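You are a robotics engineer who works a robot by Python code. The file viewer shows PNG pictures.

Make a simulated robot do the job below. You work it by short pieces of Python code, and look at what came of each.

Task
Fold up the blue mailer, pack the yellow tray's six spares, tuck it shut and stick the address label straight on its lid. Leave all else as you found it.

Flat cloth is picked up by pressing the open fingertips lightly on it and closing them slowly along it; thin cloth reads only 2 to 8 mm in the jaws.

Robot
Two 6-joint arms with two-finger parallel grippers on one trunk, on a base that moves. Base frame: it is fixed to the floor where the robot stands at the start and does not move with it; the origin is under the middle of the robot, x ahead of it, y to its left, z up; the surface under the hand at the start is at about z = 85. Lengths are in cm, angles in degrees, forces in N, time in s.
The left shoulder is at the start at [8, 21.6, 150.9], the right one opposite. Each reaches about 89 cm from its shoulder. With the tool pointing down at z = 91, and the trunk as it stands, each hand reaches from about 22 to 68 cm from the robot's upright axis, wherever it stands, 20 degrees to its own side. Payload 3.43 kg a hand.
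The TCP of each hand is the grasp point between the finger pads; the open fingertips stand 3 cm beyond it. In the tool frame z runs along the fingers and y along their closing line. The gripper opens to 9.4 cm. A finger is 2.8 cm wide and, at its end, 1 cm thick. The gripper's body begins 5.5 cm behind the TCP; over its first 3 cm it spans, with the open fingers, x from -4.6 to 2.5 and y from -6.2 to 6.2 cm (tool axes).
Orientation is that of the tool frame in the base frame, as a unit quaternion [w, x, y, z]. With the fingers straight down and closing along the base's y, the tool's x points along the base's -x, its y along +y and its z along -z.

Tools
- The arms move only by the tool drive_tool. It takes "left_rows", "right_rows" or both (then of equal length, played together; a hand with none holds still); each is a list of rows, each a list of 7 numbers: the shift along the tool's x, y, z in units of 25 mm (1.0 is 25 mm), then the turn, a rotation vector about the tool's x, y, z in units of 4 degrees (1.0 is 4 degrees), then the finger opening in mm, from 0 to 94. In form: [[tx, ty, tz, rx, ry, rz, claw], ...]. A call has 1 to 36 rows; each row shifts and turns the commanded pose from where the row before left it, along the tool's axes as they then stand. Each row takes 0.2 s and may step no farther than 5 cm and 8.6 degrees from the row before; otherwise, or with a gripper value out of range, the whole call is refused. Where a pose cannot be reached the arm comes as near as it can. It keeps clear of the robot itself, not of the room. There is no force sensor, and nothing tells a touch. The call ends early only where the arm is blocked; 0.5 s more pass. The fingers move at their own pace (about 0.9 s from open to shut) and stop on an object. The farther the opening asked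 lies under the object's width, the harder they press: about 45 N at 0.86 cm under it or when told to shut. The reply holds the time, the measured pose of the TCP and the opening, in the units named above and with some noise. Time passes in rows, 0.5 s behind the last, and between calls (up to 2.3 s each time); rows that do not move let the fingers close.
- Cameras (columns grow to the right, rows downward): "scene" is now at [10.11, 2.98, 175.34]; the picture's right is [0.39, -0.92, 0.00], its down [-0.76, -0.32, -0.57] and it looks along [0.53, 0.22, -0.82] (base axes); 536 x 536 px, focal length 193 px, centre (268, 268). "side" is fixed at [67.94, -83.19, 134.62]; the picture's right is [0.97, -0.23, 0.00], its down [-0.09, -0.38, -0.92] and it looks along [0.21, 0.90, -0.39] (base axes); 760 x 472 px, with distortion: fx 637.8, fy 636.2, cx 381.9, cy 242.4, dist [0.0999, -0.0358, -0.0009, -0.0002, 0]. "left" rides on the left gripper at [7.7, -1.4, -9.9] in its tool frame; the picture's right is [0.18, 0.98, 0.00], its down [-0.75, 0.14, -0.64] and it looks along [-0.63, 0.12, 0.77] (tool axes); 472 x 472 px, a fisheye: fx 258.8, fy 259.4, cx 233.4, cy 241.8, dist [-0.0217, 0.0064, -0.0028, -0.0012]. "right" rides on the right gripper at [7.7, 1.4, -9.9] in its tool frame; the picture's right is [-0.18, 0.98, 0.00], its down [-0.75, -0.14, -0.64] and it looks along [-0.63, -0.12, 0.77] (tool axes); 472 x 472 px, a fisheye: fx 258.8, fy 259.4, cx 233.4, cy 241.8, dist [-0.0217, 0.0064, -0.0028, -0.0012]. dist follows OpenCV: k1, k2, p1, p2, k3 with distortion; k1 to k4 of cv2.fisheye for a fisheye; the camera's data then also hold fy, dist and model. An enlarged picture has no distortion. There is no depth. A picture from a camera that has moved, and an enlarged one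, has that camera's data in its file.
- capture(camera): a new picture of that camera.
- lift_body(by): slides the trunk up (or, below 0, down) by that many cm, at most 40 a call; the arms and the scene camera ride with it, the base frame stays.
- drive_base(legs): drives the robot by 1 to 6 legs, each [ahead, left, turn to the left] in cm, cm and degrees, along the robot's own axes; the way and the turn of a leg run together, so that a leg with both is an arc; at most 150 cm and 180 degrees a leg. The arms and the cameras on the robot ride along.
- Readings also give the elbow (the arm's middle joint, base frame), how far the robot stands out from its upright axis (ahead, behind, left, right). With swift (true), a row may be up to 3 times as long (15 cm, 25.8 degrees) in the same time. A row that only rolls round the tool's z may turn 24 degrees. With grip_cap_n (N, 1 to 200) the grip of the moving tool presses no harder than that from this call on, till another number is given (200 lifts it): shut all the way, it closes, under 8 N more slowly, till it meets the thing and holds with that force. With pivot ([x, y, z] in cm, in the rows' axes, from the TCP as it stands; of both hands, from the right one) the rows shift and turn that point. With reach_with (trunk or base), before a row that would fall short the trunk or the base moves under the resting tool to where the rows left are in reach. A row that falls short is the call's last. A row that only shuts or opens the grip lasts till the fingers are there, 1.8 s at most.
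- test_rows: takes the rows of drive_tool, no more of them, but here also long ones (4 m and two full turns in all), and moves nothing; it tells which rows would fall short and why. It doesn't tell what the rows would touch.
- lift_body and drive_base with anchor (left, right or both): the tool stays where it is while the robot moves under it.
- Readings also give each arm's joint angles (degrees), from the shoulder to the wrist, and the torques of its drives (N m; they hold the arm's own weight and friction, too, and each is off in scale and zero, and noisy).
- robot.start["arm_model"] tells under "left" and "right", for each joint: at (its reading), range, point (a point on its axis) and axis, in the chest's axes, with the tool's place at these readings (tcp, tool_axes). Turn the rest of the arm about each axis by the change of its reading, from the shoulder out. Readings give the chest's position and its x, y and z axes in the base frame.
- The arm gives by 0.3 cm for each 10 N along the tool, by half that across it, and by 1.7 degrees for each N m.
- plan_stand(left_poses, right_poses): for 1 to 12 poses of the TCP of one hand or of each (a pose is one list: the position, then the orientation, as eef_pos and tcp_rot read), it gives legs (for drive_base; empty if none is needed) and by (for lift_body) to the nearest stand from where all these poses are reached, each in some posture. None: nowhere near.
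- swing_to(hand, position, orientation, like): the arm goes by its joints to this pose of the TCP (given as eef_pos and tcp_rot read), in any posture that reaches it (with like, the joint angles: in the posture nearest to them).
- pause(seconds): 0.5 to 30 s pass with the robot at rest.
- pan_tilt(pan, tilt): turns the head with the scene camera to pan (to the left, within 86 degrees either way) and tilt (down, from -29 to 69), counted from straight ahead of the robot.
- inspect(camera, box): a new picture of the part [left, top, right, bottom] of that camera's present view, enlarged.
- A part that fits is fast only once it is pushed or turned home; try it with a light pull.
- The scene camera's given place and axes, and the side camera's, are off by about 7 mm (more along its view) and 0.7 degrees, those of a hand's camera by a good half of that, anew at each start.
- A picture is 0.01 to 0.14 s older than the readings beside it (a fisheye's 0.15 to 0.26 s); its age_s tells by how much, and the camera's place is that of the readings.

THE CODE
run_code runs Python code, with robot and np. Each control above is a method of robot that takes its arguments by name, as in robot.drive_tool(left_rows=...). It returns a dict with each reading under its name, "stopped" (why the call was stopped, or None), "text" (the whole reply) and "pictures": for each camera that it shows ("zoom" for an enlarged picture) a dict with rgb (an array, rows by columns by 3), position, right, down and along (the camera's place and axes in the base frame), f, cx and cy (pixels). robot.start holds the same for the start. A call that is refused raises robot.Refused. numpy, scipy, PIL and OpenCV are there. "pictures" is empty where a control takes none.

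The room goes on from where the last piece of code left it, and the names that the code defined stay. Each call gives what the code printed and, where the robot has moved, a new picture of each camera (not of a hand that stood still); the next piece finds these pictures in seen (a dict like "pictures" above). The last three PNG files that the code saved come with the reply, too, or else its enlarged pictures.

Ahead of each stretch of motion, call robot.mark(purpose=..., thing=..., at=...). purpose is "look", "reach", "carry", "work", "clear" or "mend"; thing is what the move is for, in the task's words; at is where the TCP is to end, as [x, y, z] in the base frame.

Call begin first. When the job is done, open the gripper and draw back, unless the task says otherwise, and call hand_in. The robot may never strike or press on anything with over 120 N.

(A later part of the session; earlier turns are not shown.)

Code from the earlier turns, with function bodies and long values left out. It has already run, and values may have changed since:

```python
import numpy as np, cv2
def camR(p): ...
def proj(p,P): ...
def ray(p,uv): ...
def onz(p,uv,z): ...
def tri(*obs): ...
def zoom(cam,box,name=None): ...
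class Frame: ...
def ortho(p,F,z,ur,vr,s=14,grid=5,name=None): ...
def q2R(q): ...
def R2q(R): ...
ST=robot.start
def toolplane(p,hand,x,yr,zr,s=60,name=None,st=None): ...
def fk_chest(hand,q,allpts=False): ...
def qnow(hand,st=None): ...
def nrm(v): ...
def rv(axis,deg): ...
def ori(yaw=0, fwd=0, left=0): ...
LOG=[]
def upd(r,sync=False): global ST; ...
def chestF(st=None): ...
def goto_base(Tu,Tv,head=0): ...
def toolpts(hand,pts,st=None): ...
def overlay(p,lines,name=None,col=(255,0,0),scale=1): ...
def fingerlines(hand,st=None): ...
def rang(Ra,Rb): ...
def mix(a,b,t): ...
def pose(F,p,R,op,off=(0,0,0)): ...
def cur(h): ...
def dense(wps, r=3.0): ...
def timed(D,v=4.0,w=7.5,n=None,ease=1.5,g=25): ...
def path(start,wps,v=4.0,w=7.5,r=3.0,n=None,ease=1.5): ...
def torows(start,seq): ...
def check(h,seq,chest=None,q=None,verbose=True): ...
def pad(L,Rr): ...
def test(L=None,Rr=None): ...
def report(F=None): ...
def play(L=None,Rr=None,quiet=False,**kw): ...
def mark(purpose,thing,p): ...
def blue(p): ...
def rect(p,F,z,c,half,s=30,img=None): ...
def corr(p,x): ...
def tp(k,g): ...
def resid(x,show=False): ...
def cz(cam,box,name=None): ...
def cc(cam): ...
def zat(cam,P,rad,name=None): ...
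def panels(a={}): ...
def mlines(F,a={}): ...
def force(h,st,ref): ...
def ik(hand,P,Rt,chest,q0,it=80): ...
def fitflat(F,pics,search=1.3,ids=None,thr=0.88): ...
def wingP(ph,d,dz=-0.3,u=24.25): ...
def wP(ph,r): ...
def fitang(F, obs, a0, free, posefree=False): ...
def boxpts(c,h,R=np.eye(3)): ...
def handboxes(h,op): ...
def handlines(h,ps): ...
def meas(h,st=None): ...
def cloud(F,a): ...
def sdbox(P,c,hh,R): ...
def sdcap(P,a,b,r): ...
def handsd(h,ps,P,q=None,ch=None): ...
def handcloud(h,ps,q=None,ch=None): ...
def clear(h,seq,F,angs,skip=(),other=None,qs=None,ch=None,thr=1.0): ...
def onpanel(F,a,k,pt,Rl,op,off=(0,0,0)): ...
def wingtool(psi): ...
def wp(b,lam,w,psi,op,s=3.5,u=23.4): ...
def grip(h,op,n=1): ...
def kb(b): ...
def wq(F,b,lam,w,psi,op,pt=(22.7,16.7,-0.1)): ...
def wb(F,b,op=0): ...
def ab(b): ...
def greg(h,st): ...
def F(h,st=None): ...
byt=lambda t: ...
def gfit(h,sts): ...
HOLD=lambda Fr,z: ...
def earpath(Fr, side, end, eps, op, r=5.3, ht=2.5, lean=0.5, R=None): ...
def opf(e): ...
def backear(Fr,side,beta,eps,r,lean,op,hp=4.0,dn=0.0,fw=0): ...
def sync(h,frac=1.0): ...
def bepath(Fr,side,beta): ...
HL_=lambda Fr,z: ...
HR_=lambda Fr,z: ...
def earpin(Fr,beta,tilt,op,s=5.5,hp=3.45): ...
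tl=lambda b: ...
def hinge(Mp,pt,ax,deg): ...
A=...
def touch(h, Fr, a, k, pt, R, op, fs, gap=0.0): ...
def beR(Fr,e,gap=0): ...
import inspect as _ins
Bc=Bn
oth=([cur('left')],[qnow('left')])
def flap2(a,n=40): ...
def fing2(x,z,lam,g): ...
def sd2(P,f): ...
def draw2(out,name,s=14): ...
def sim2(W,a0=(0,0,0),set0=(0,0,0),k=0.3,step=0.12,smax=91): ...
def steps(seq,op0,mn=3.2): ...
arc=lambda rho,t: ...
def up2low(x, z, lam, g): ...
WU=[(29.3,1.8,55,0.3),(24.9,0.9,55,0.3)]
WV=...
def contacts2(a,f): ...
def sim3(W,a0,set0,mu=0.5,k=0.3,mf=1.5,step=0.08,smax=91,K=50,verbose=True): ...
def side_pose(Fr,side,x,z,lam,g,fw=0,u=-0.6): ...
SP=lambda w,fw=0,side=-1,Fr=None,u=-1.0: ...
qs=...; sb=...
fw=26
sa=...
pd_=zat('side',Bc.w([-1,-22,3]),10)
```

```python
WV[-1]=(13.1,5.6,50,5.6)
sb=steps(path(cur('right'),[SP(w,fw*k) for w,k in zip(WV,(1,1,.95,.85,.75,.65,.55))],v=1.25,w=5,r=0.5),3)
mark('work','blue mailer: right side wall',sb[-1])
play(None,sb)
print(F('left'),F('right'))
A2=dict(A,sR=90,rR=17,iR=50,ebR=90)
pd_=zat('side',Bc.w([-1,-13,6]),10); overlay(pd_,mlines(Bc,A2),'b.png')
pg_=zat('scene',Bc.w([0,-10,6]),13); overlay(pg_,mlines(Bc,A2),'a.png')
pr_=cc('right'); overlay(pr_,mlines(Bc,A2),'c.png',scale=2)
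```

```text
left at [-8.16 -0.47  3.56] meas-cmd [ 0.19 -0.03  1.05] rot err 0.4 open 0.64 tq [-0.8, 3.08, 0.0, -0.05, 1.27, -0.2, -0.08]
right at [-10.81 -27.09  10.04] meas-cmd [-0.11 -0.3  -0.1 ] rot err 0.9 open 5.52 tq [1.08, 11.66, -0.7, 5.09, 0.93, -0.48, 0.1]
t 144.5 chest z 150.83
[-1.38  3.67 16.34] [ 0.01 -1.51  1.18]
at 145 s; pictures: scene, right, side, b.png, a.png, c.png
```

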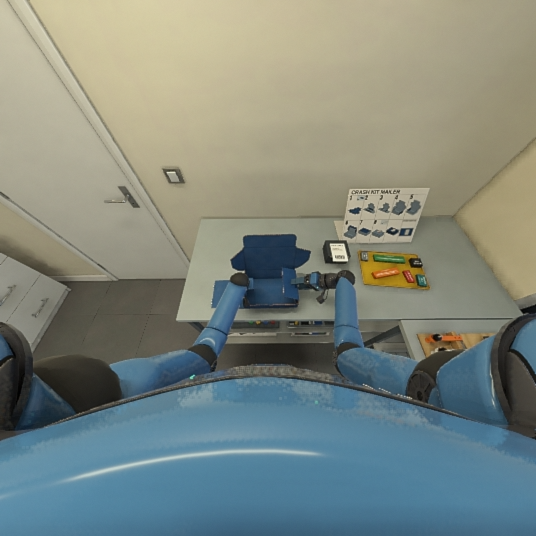

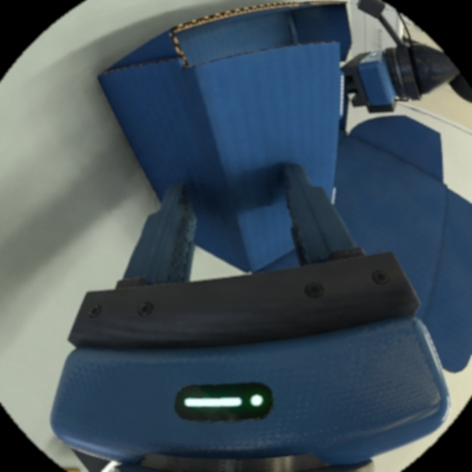

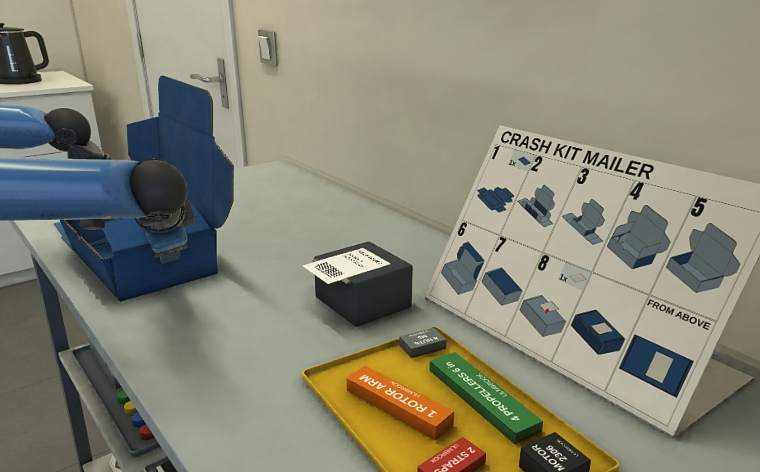

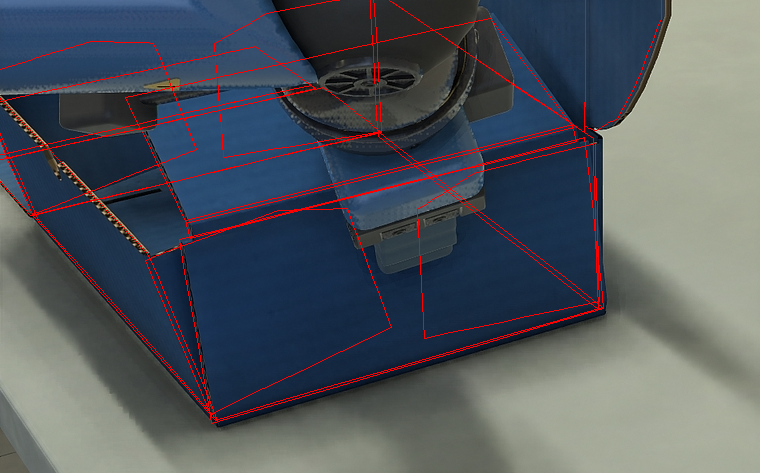

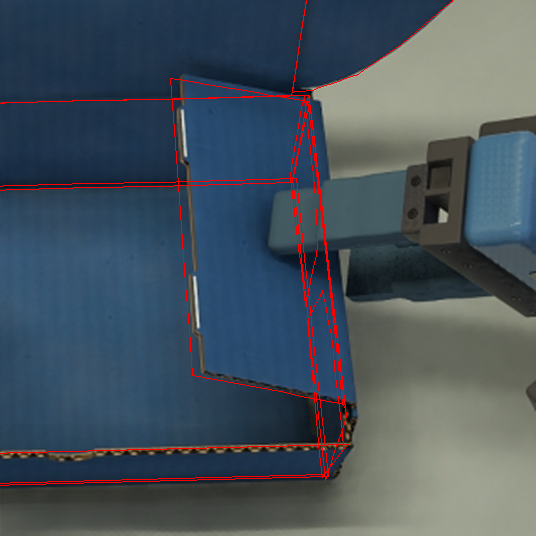

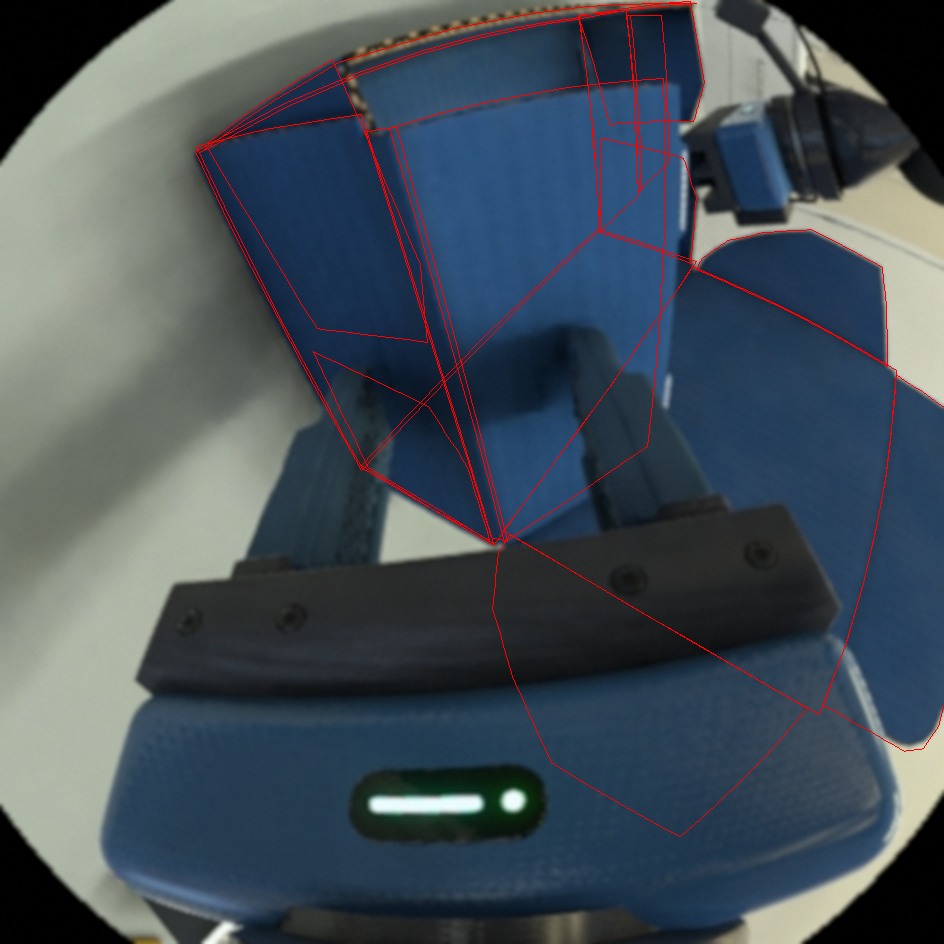

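```python
W2=[(12.85,5.5,25,5.6),(12.85,5.2,0,5.6),(12.85,3.6,0,4.2),(12.85,2.3,0,2.6),(12.85,1.4,0,1.1)]
sc=steps(path(cur('right'),[SP(w,f_,u=u_) for w,f_,u_ in zip(W2,(17,20,23,25,25),(-0.8,-0.5,-0.2,0,0))],v=0.9,w=6,r=0.3),56)
sc=sc+[(sc[-1][0],sc[-1][1],11.)]
print([round(s[2]) for s in sc])
qs=check('right',sc); test(None,sc)
r_=clear('right',sc,Bc,dict(A,sR=90,rR=90,iR=90,ebR=90),other=oth,qs=qs,thr=1.2)
```

```text
[56, 56, 56, 56, 56, 56, 56, 56, 56, 50, 43, 34, 25, 15, 11, 11]
right rows 16 ik err 0.00 margin 33 jump 7 lowest(elbow/wrist/cam) 8.6 q end [-12.   1.  84.  -5. -61.  13.]
every row is in reach
right clearance {('efR', 'tip-'): (0.4, 15), ('ebR', 'tip-'): (0.2, 9), ('sR', 'tip-'): (0.1, 15), ('iR', 'tip-'): (0.8, 15), 'bench': (1.7, 14), 'other hand': (12.3, 9), ('rR', 'tip-'): (0.1, 9), ('sR', 'fin-'): (0.1, 15), ('rR', 'fin-'): (0.1, 15), ('efR', 'fin-'): (0.4, 15), ('iR', 'fin-'): (0.8, 15), ('ebR', 'fin-'): (0.2, 13), ('efR', 'rail'): (0.7, 15), ('efR', 'tip+'): (0.5, 14), ('efR', 'fin+'): (0.5, 14), ('ebR', 'tip+'): (0.7, 15), ('ebR', 'fin+'): (0.7, 15), ('sR', 'rail'): (0.7, 14), ('rR', 'rail'): (0.7, 14), ('rR', 'fin+'): (0.1, 14), ('iR', 'rail'): (0.7, 14), ('iR', 'tip+'): (0.1, 14), ('iR', 'fin+'): (0.1, 14), ('sR', 'tip+'): (0.8, 14), ('sR', 'fin+'): (0.8, 14)}
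at 145 s; pictures: scene, side
```

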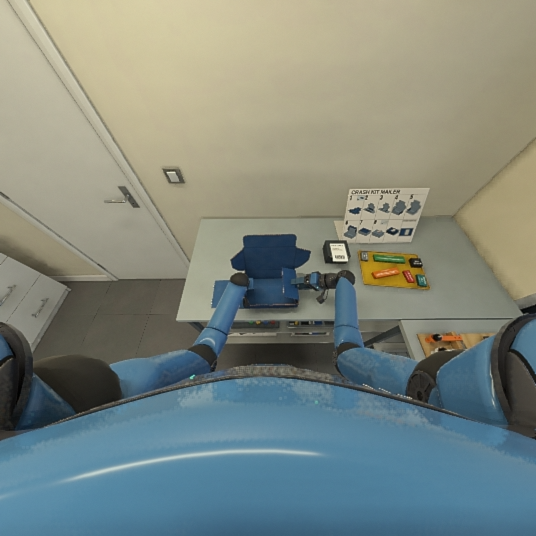

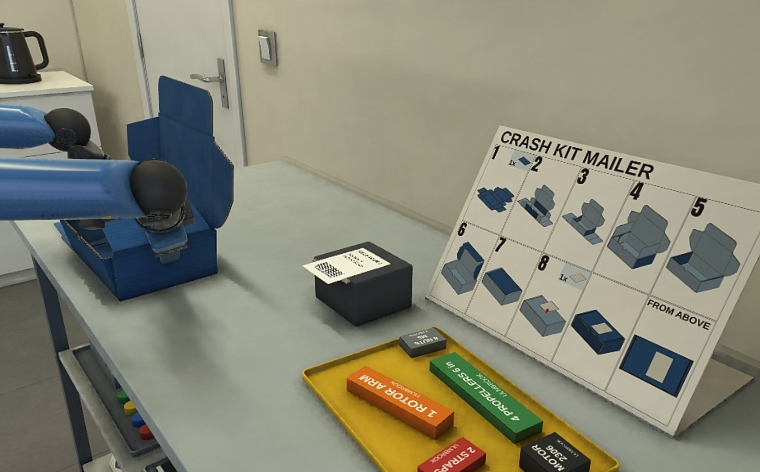

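```python
mark('work','blue mailer: right inner wall',sc[-1])
play(None,sc,grip_cap_n=20)
print(LOG[-1]['text'][:900])
print(F('left'),F('right'))
A.update(sR=90,rR=90,iR=90,ebR=90,efR=90)
pd_=zat('side',Bc.w([-1,-13,5]),8); overlay(pd_,mlines(Bc,A),'b.png')
pg_=zat('scene',Bc.w([0,-10,5]),12); overlay(pg_,mlines(Bc,A),'a.png')
pl_=zat('left',Bc.w([0,-12,3]),11,'c.png')
```

```text
left at [-8.3  -0.49  3.5 ] meas-cmd [ 0.04 -0.05  0.99] rot err 0.6 open 0.64 tq [1.66, 1.52, 0.2, 0.42, -0.35, -0.93, -0.02]
right at [-10.45 -24.6    6.61] meas-cmd [-0.11  0.68  1.59] rot err 3.4 open 4.1 tq [10.79, -1.7, -0.85, -5.06, -4.63, -2.23, -0.33]
t 148.2 chest z 150.86
time: 148.2
left_eef_pos: [47.25, 42.81, 88.5]
left_tcp_rot: [0.191, -0.215, 0.957, 0.041]
left_opening: 0.64
left_joint angles: [-16.1, 8.3, 0.0, 73.4, -7.2, -60.6, 19.2]
left_joint torques: [1.66, 1.52, 0.2, 0.42, -0.35, -0.93, -0.02]
left_elbow: [10.37, 35.05, 115.46]
right_eef_pos: [55.29, 19.98, 91.61]
right_tcp_rot: [0.206, -0.215, 0.951, 0.077]
right_opening: 4.1
right_joint angles: [-11.0, 0.8, 0.0, 87.1, -0.9, -62.8, 10.4]
right_joint torques: [10.79, -1.7, -0.85, -5.06, -4.63, -2.23, -0.33]
right_elbow: [22.79, -2.97, 114.8]
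right joints allow a turn about the tool's z of: [160.0, -180.0]
trunk travel left (down, up): [-84.0, 0.0]
robot x, y, heading: [3.29, 10.72, 24.6]
stands out: [56.0, 40.7, 34.8, 32.9]
chest position: [2.36, 10.56, 150.86]
chest axes: [[0.909, 0.4167, 0.0053], [-0.4167, 0.909, -0.0024], [-0.0058, -0.0001, 1.0]]
head pan, tilt: [0.0, 58.0]
[ 2.54 -3.66 11.08] [-6.49 21.   29.43]
at 151 s; pictures: scene, right, side, b.png, a.png, c.png
```

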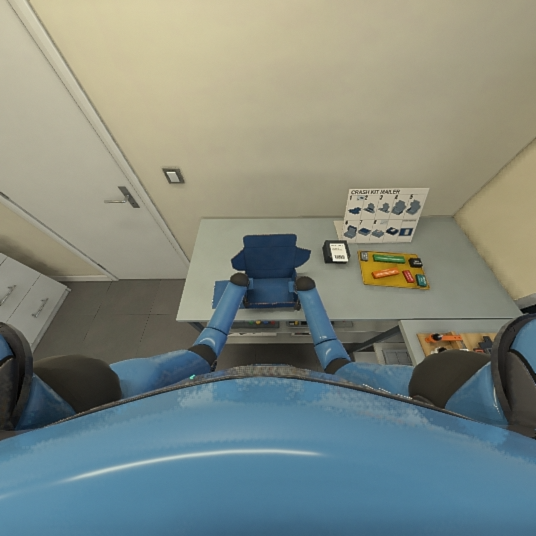

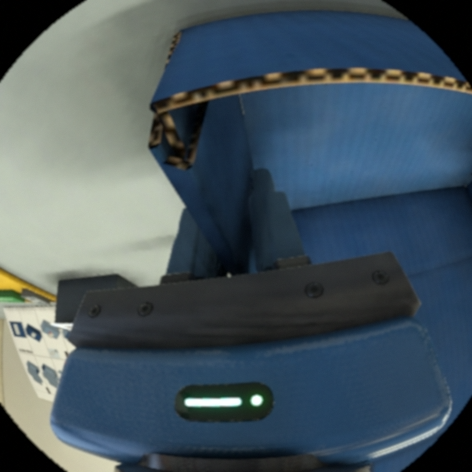

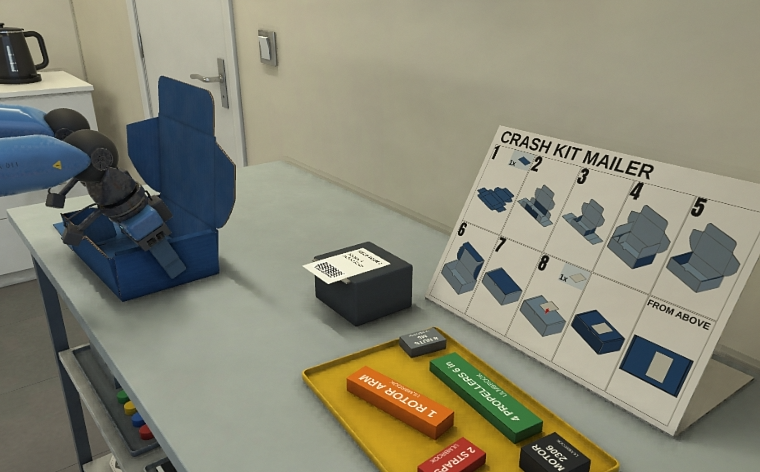

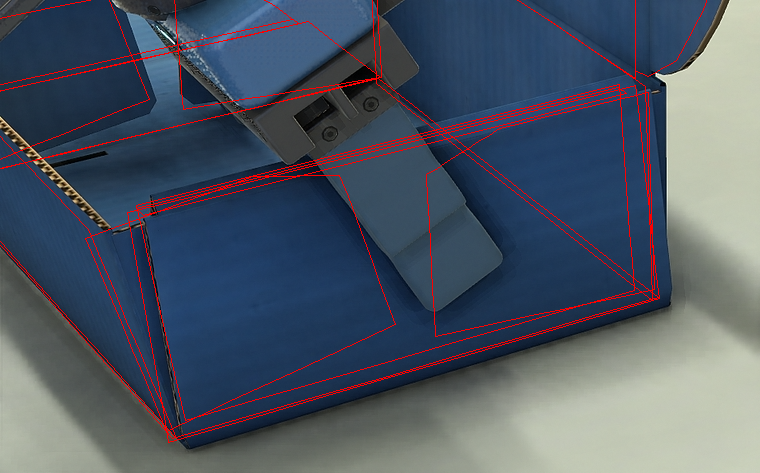

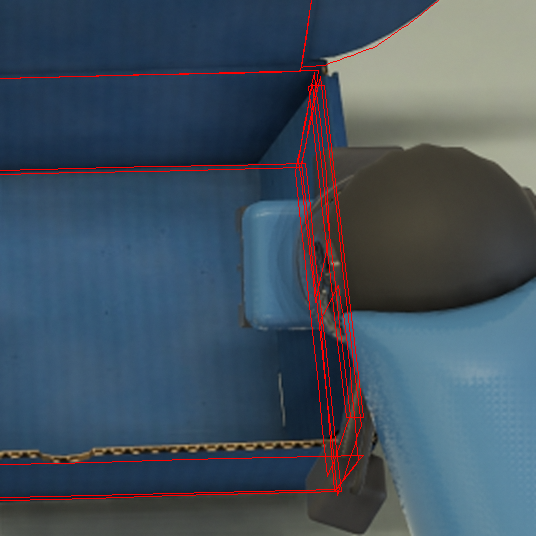

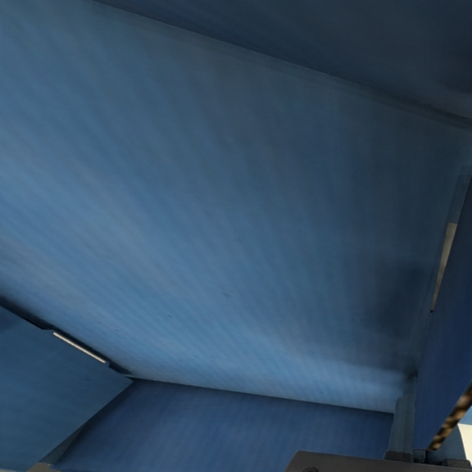

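```python
print(robot.pause.__doc__ if False else '')
p1=cz('right',[120,60,300,240],'a.png')
p2=zat('left',Bc.w([0,-10.5,1]),8,'b.png')
p3=zat('side',Bc.w([-8,-12.5,6.5]),2.5,'c.png')
```

```text
at 151 s; pictures: a.png, b.png, c.png
```

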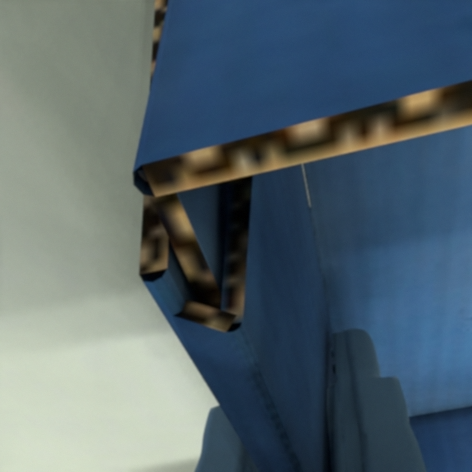

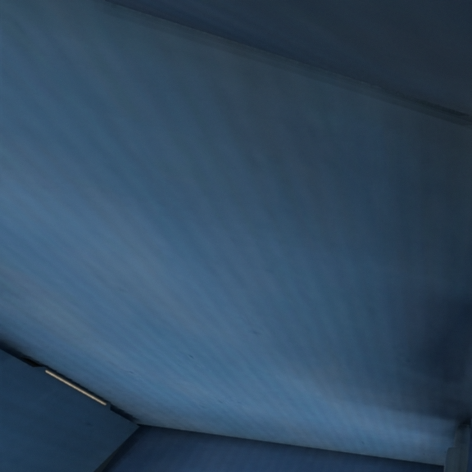

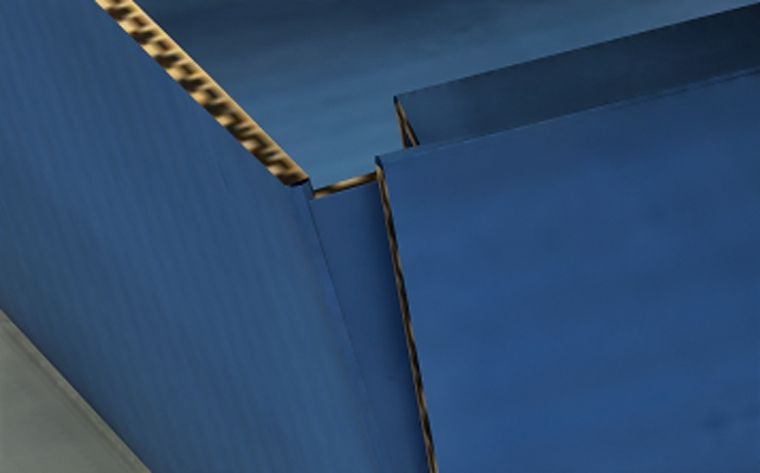

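```python
ar=np.array
obs=[(pd_,'sR',(-8.3,-12.68,-0.3),ar([187,448.])),(pd_,'sR',(-8.3,-20.6,-0.3),ar([147,222.])),(pd_,'sR',(8.3,-12.68,-0.3),ar([671,304.])),(pd_,'sR',(8.3,-20.6,-0.3),ar([665,85.])),
     (pd_,'rR',(-7.9,-21.3,-0.3),ar([152,197.])),(pd_,'f',(-16,-12.5,-0.15),ar([110,229.])),
     (pg_,'iR',(7.6,-28.85,-0.3),ar([260,163.])),(pg_,'iR',(-4.35,-28.95,-0.3),ar([282,400.])),(pg_,'f',(-16,-12.5,-0.15),ar([345,443.])),(pg_,'sR',(8.3,-20.6,-0.3),ar([337,74.])),
     (p1,'rR',(-7.9,-20.6,-0.15),ar([181,308.])),(p1,'rR',(-7.9,-21.3,-0.15),ar([233,322.])),(p1,'sR',(-8.3,-20.6,-0.15),ar([153,272.])),(p1,'f',(-16,-12.5,-0.15),ar([148,182.]))]
pL=zat('scene',Bc.w([0,22,0]),13)
a_,G_=fitang(Bc,obs,dict(A,iR=75),['f','sR','rR','iR'],posefree=True)
o=panels(a_); print(np.round(o['iR'],2))
m=meas('right'); 
for s_ in (1,-1): print('pad corner',G_.l(toolpts('right',[[1.4,s_*2.05,3]])[0]))
overlay(pd_,mlines(G_,a_),'b.png'); overlay(pg_,mlines(G_,a_),'a.png'); overlay(cc('right'),mlines(G_,a_),'c.png',scale=2)
```

```text
{'b': 85.5, 'lid': -2.0, 'wL': 35.0, 'f': 82.6, 'efR': 90.0, 'efL': 92.0, 'ebL': 90.0, 'ebR': 90.0, 'sR': 88.2, 'rR': 75.0, 'iR': 91.9} T [-10.3  -13.24   0.31] 25.6 res [-0.11 -0.05 -0.04 -0.08  0.09 -0.06 -0.39  0.2  -0.1   0.02  0.01 -0.09 -0.01  0.01  0.02 -0.03  0.98 -0.07  0.02 -0.14 -0.1   0.14  0.07  0.03 -0.    0.17
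  0.07 -0.14]
[[  7.9  -12.41   7.93]
 [  7.6  -10.46   0.63]
 [ -7.6  -10.46   0.63]
 [ -7.9  -12.41   7.93]
 [  7.9  -12.41   7.93]]
pad corner [-0.38 -9.12  3.12]
pad corner [ -0.34 -13.21   2.88]
at 151 s; pictures: b.png, a.png, c.png
```

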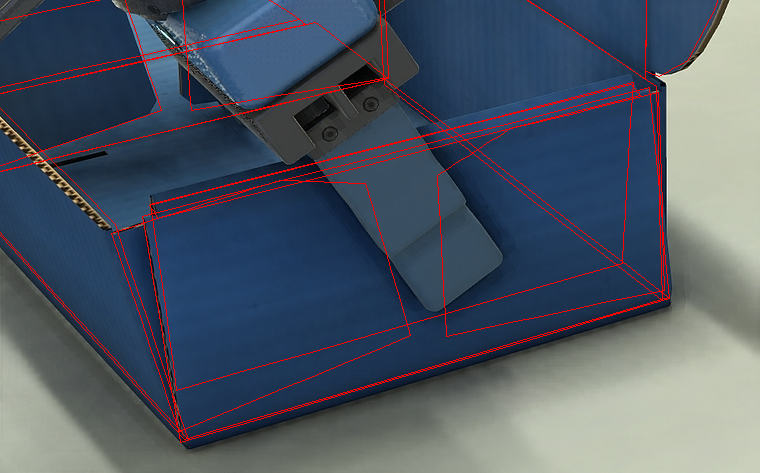

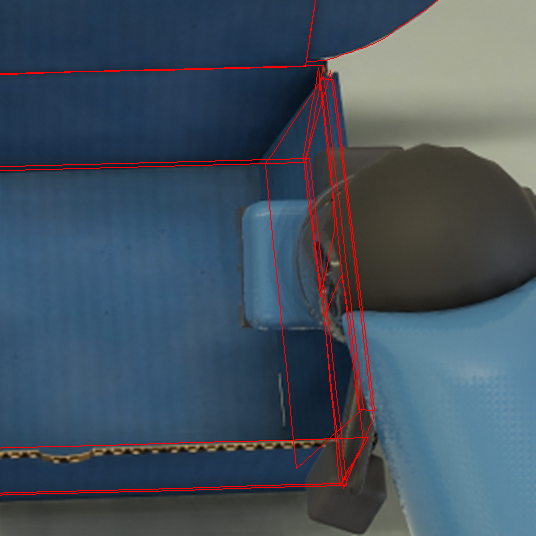

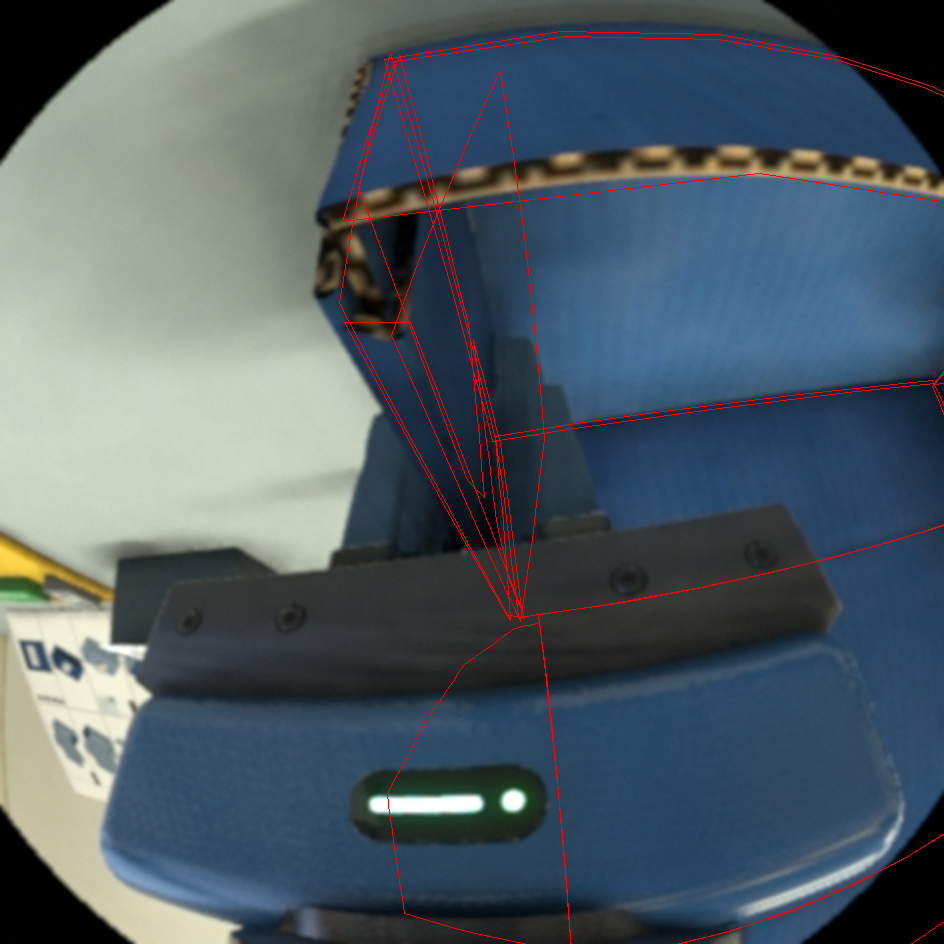

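```python
r=robot.capture(camera='right'); print([k for k in r.keys()])
if 'right_opening' in r: upd(r)
else: upd(robot.pause(seconds=0.5))
report(); print(F('left'),F('right'))
for s_ in (1,-1): print('pad corner',G_.l(toolpts('right',[[1.4,s_*ST['right_opening']/2,3]])[0]))
```

```text
['stopped', 'text', 'taken', 'pictures']
left at [-8.3  -0.55  3.5 ] meas-cmd [ 0.04 -0.11  0.99] rot err 0.4 open 0.64 tq [-0.01, 2.96, 0.26, 0.21, 0.65, -0.26, -0.01]
right at [-10.28 -25.67   5.32] meas-cmd [ 0.06 -0.38  0.3 ] rot err 0.5 open 1.34 tq [-1.21, 6.34, -0.91, 2.47, 1.08, -0.53, 0.24]
t 151.7 chest z 150.9
[-1.14  1.36 15.09] [-0.15 -5.67 10.49]
pad corner [ -0.23 -11.74   1.71]
pad corner [ -0.23 -13.08   1.7 ]
at 152 s; pictures: scene, right, side
```

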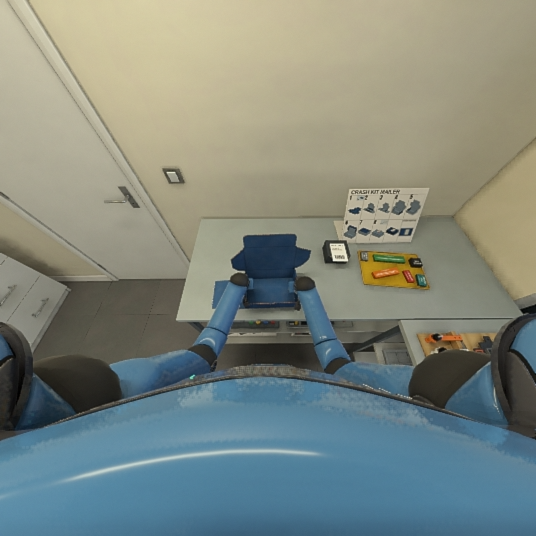

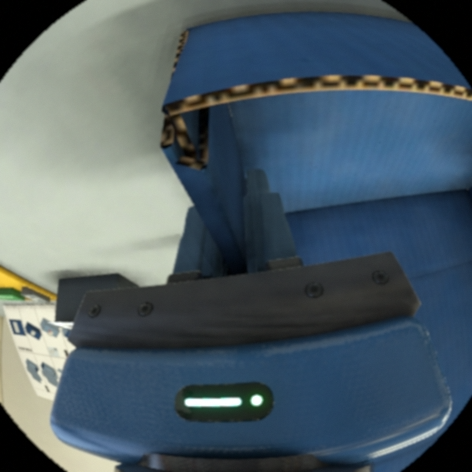

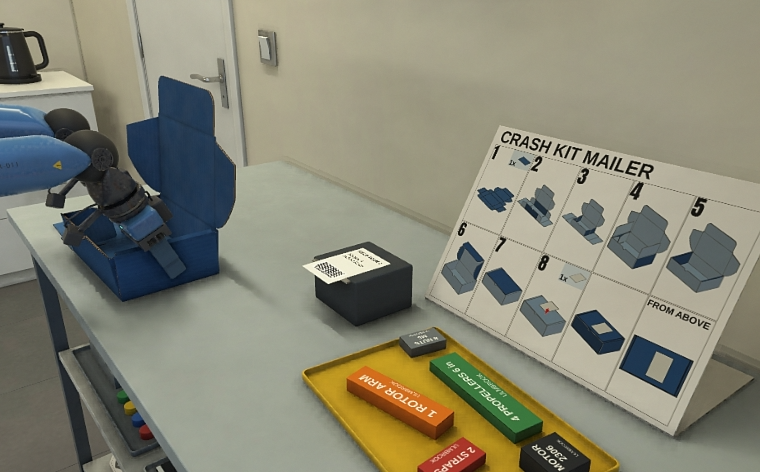

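```python
p1=cz('right',[130,60,290,220],'a.png')
p2=cz('left',[60,20,330,290],'b.png')
p3=zat('scene',Bc.w([0,-11,3]),10,'c.png')
```

```text
at 152 s; pictures: a.png, b.png, c.png
```

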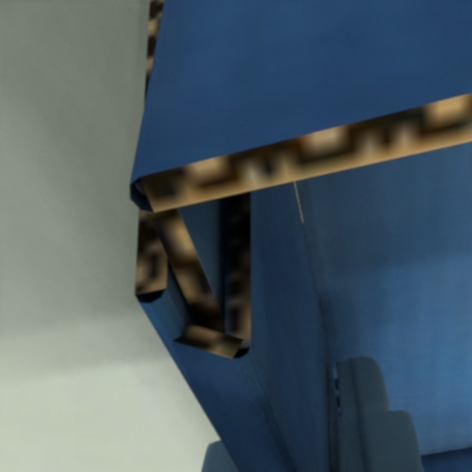

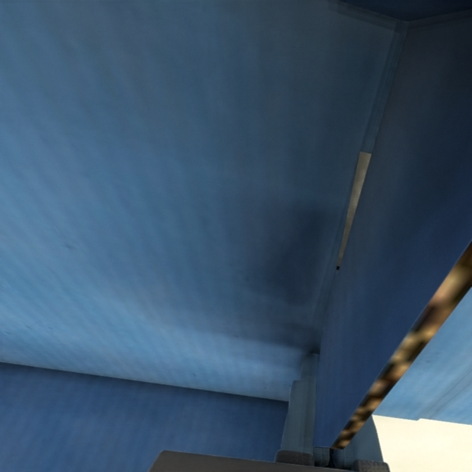

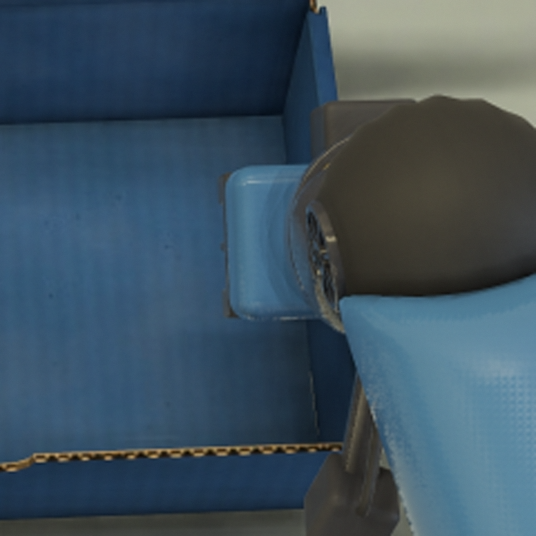

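```python
pl=cc('left'); print(proj(pl,G_.w([4.35,-11.8,0])),proj(pl,G_.w([-4.35,-11.8,0])))
overlay(pl,mlines(G_,dict(a_,iR=100,rR=82)),'a.png',scale=2)
p2=cz('left',[0,150,140,290],'b.png')
p3=cz('right',[205,100,275,170],'c.png')
```

```text
[-31.77 179.18] [-71.45 112.76]
at 152 s; pictures: a.png, b.png, c.png
```

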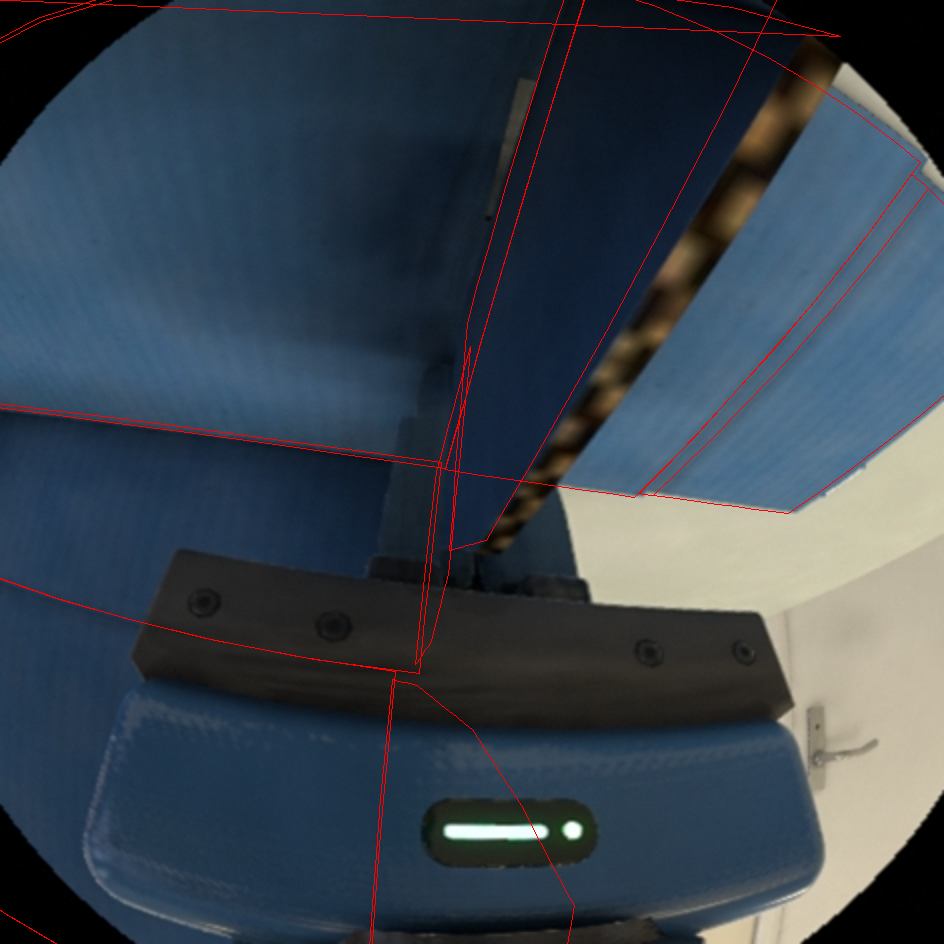

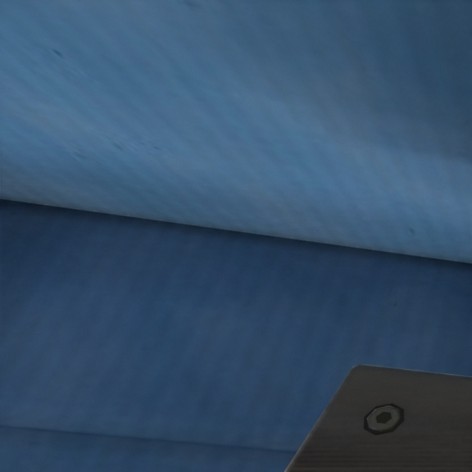

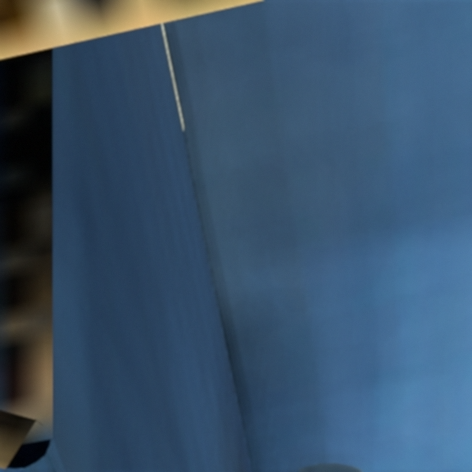

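```python
print([l for r_ in LOG[-3:] for l in r_['text'].split('\n') if 'lick' in l or 'ound' in l])
Bc=G_; A.update(f=82.6)
tg=side_pose(Bc,-1,12.95,-0.15,0,1.1,fw=25,u=-0.23)
sd_=path(cur('right'),[tg],v=0.35,ease=1)
mark('work','blue mailer: right inner wall',tg)
play(None,sd_,grip_cap_n=6)
print(LOG[-1]['text'][:200]); print(F('left'),F('right'))
for s_ in (1,-1): print('pad corner',Bc.l(toolpts('right',[[1.4,s_*ST['right_opening']/2,3]])[0]))
p1=cz('right',[130,40,290,200],'a.png')
p3=zat('scene',Bc.w([0,-11,3]),10,'b.png')
p2=zat('side',Bc.w([-4,-12.5,5]),5,'c.png')
```

```text
[]
left at [-8.3  -0.55  3.5 ] meas-cmd [ 0.04 -0.11  0.99] rot err 0.5 open 0.64 tq [0.58, 2.64, 0.75, 0.26, 0.26, -0.64, -0.09]
right at [-10.5  -25.64   4.28] meas-cmd [-0.21 -0.01  0.81] rot err 0.6 open 1.37 tq [1.71, 4.06, -0.71, -0.75, 0.06, -0.64, 0.15]
t 153.1 chest z 150.93
time: 153.1
left_eef_pos: [47.27, 42.76, 88.5]
left_tcp_rot: [0.19, -0.215, 0.957, 0.042]
left_opening: 0.64
left_joint angles: [-16.0, 8.1, 0.0, 73.8, -7.1, -60.6, 19.1]
left_joint torques: [0.58, 2.
[ 0.67 -0.6  13.1 ] [-5.57 -0.27 21.5 ]
pad corner [ -0.47 -11.71   0.66]
pad corner [ -0.47 -13.08   0.66]
at 153 s; pictures: scene, right, side, a.png, b.png, c.png
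```

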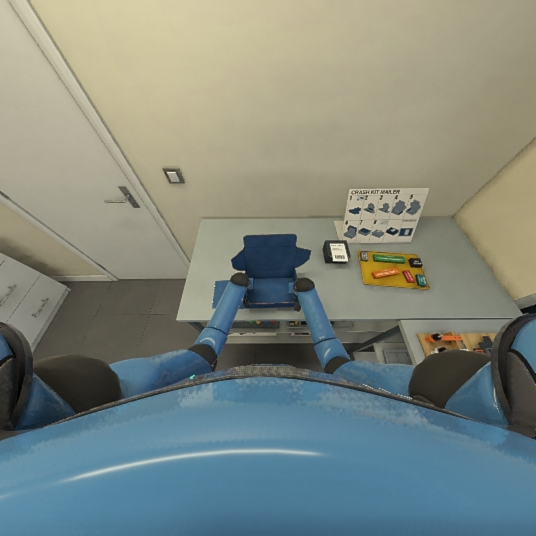

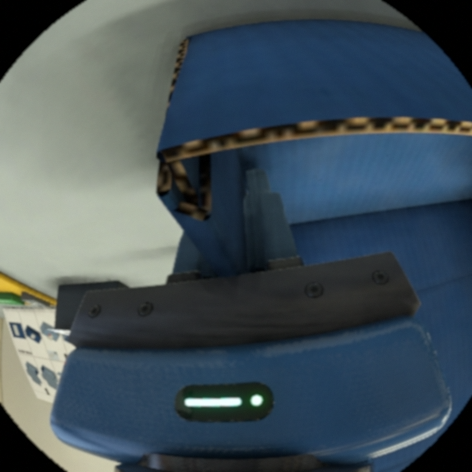

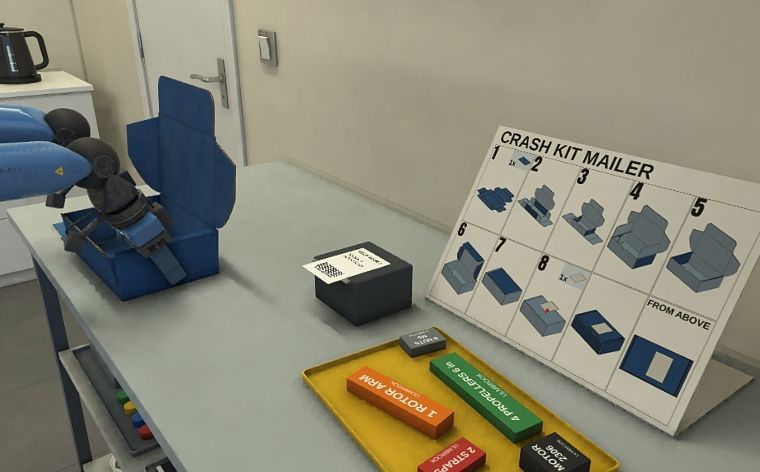

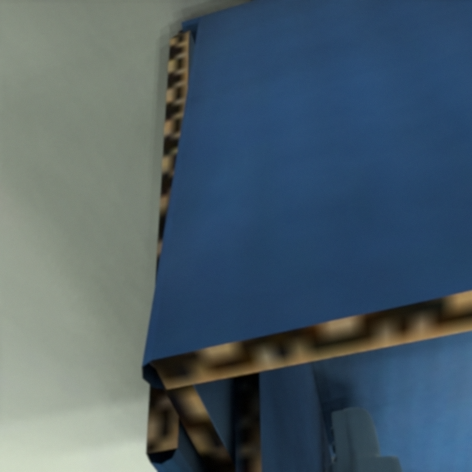

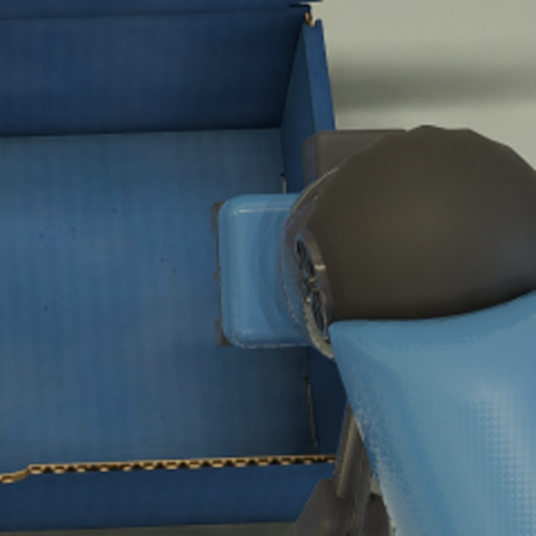

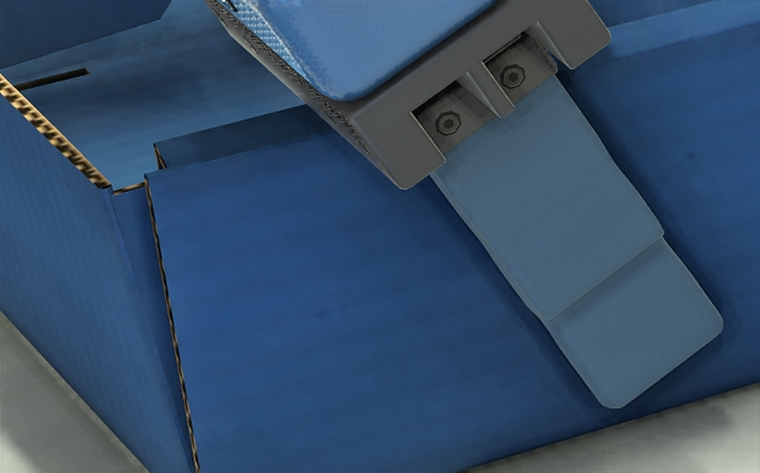

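```python
p3=zat('scene',Bc.w([-4.3,-11.9,0]),3.5,'a.png')
p4=zat('scene',Bc.w([4.3,-11.9,0]),3.5,'b.png')
p1=cz('right',[140,130,290,280],'c.png')
print(LOG[-1]['text'])
```

```text
time: 153.1
left_eef_pos: [47.27, 42.76, 88.5]
left_tcp_rot: [0.19, -0.215, 0.957, 0.042]
left_opening: 0.64
left_joint angles: [-16.0, 8.1, 0.0, 73.8, -7.1, -60.6, 19.1]
left_joint torques: [0.58, 2.64, 0.75, 0.26, 0.26, -0.64, -0.09]
left_elbow: [10.24, 34.7, 115.4]
right_eef_pos: [55.68, 19.01, 89.28]
right_tcp_rot: [0.206, -0.218, 0.953, 0.048]
right_opening: 1.37
right_joint angles: [-11.2, 1.6, 0.0, 82.3, -4.6, -60.1, 11.7]
right_joint torques: [1.71, 4.06, -0.71, -0.75, 0.06, -0.64, 0.15]
right_elbow: [23.17, -3.0, 114.59]
right joints allow a turn about the tool's z of: [160.0, -180.0]
trunk travel left (down, up): [-84.0, 0.0]
robot x, y, heading: [3.29, 10.72, 24.6]
stands out: [56.0, 40.7, 34.8, 32.9]
chest position: [2.63, 10.42, 150.93]
chest axes: [[0.9091, 0.4166, 0.004], [-0.4166, 0.9091, -0.0002], [-0.0038, -0.0015, 1.0]]
head pan, tilt: [0.0, 58.0]
at 153 s; pictures: a.png, b.png, c.png
```

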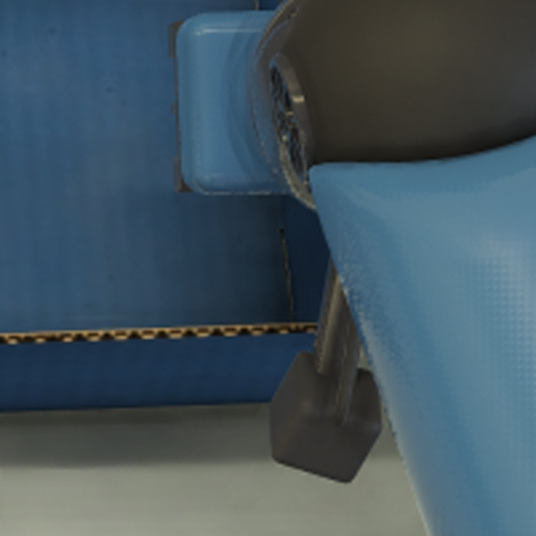

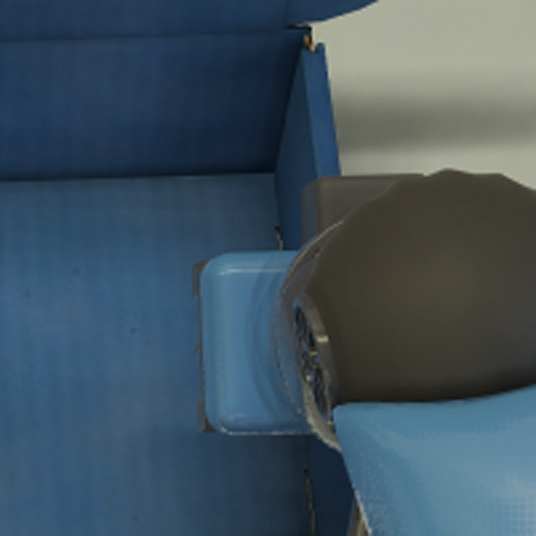

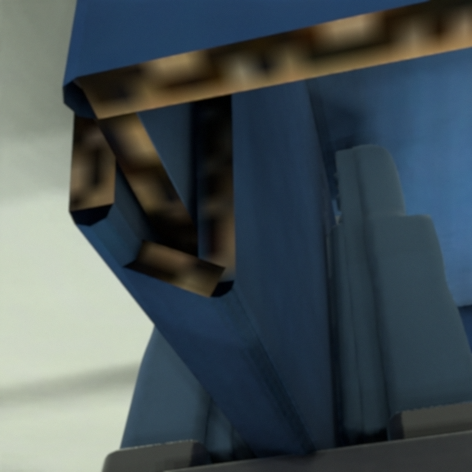

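```python
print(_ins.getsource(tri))
def tri2(obs):
    Am=np.zeros((3,3)); b=np.zeros(3)
    for p,uv in obs:
        d=ray(p,np.array(uv,float)); d=np.ravel(d)/np.linalg.norm(d); M=np.eye(3)-np.outer(d,d); Am+=M; b+=M@p['position']
    return np.linalg.solve(Am,b)
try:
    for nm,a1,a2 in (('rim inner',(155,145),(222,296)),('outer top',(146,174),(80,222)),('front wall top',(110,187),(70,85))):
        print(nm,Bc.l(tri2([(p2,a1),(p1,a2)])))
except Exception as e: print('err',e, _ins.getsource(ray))
print('cam',Bc.l(p1['position']))
```

```text
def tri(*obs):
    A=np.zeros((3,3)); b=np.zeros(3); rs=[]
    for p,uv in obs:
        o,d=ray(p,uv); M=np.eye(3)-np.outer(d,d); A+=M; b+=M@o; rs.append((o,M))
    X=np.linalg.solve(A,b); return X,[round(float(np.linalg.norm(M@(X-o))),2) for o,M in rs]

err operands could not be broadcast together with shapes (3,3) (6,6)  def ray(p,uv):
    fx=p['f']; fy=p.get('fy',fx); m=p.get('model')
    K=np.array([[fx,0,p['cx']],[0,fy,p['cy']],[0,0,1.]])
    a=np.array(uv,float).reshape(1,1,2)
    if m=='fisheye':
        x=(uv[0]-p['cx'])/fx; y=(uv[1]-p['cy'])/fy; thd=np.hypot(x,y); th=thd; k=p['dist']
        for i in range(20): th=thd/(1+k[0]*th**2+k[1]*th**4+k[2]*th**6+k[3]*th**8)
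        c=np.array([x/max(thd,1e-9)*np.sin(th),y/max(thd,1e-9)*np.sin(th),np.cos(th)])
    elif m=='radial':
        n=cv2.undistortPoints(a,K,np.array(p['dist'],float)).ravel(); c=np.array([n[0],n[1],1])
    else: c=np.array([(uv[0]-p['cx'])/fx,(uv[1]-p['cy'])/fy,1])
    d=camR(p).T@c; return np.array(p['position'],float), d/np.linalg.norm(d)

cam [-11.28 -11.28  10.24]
at 153 s; pictures: none, as the robot has not moved
```

```python
for nm,a1,a2 in (('rim inner',(155,145),(222,296)),('outer top',(146,174),(80,222)),('front wall top',(110,187),(70,85))):
    X,e=tri((p2,a1),(p1,a2)); print(nm,Bc.l(X),e)
def onplane(p,uv,Fr,axis,val):
    o,d=ray(p,uv); o=Fr.l(o); d=Fr.R.T@d; return o+d*(val-o[axis])/d[axis]
for nm,uv,u_ in (('outer out',(70,210),-8.3),('outer in',(114,204),-8.3),('rim o top',(125,265),-7.9),('rim o bot',(145,241),-7.9),('rim i top',(212,296),-7.9),('rim i bot',(225,268),-7.9),('inner in-face',(234,282),-7.9)):
    print(nm,np.round(onplane(p1,uv,Bc,0,u_),2))
```

```text
rim inner [ -7.84 -12.16   8.05] [0.06, 0.06]
outer top [ -8.27 -12.81   7.76] [0.03, 0.03]
front wall top [ -8.92 -12.56   7.54] [0.01, 0.01]
outer out [ -8.3  -12.85   7.72]
outer in [ -8.3  -12.6    7.73]
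rim o top [ -7.9  -12.69   7.85]
rim o bot [ -7.9  -12.57   7.71]
rim i top [ -7.9  -12.18   8.15]
rim i bot [ -7.9  -12.1    7.98]
inner in-face [ -7.9  -12.05   8.08]
at 153 s; pictures: none, as the robot has not moved
```

```python
play(None,grip('right',4),grip_cap_n=40)
print(F('left'),F('right'))
for s_ in (1,-1): print('pad corner',Bc.l(toolpts('right',[[1.4,s_*ST['right_opening']/2,3]])[0]))
p1=cz('right',[140,130,290,280],'c.png')
p3=zat('scene',Bc.w([-1,-11.9,0]),7,'a.png')
p2=zat('side',Bc.w([-4,-12.5,5]),5,'b.png')
```

```text
left at [-8.3  -0.55  3.5 ] meas-cmd [ 0.04 -0.11  0.99] rot err 0.5 open 0.64 tq [0.64, 2.33, 0.11, 0.12, 0.2, -0.53, -0.06]
right at [-10.5  -25.65   4.26] meas-cmd [-0.21 -0.02  0.79] rot err 0.5 open 1.25 tq [1.58, 3.8, -0.79, -0.34, 0.16, -0.5, 0.14]
t 153.6 chest z 150.92
[ 0.03 -0.68 14.09] [-4.92 -0.58 20.38]
pad corner [ -0.47 -11.79   0.64]
pad corner [ -0.47 -13.04   0.64]
at 154 s; pictures: scene, side, c.png, a.png, b.png
```

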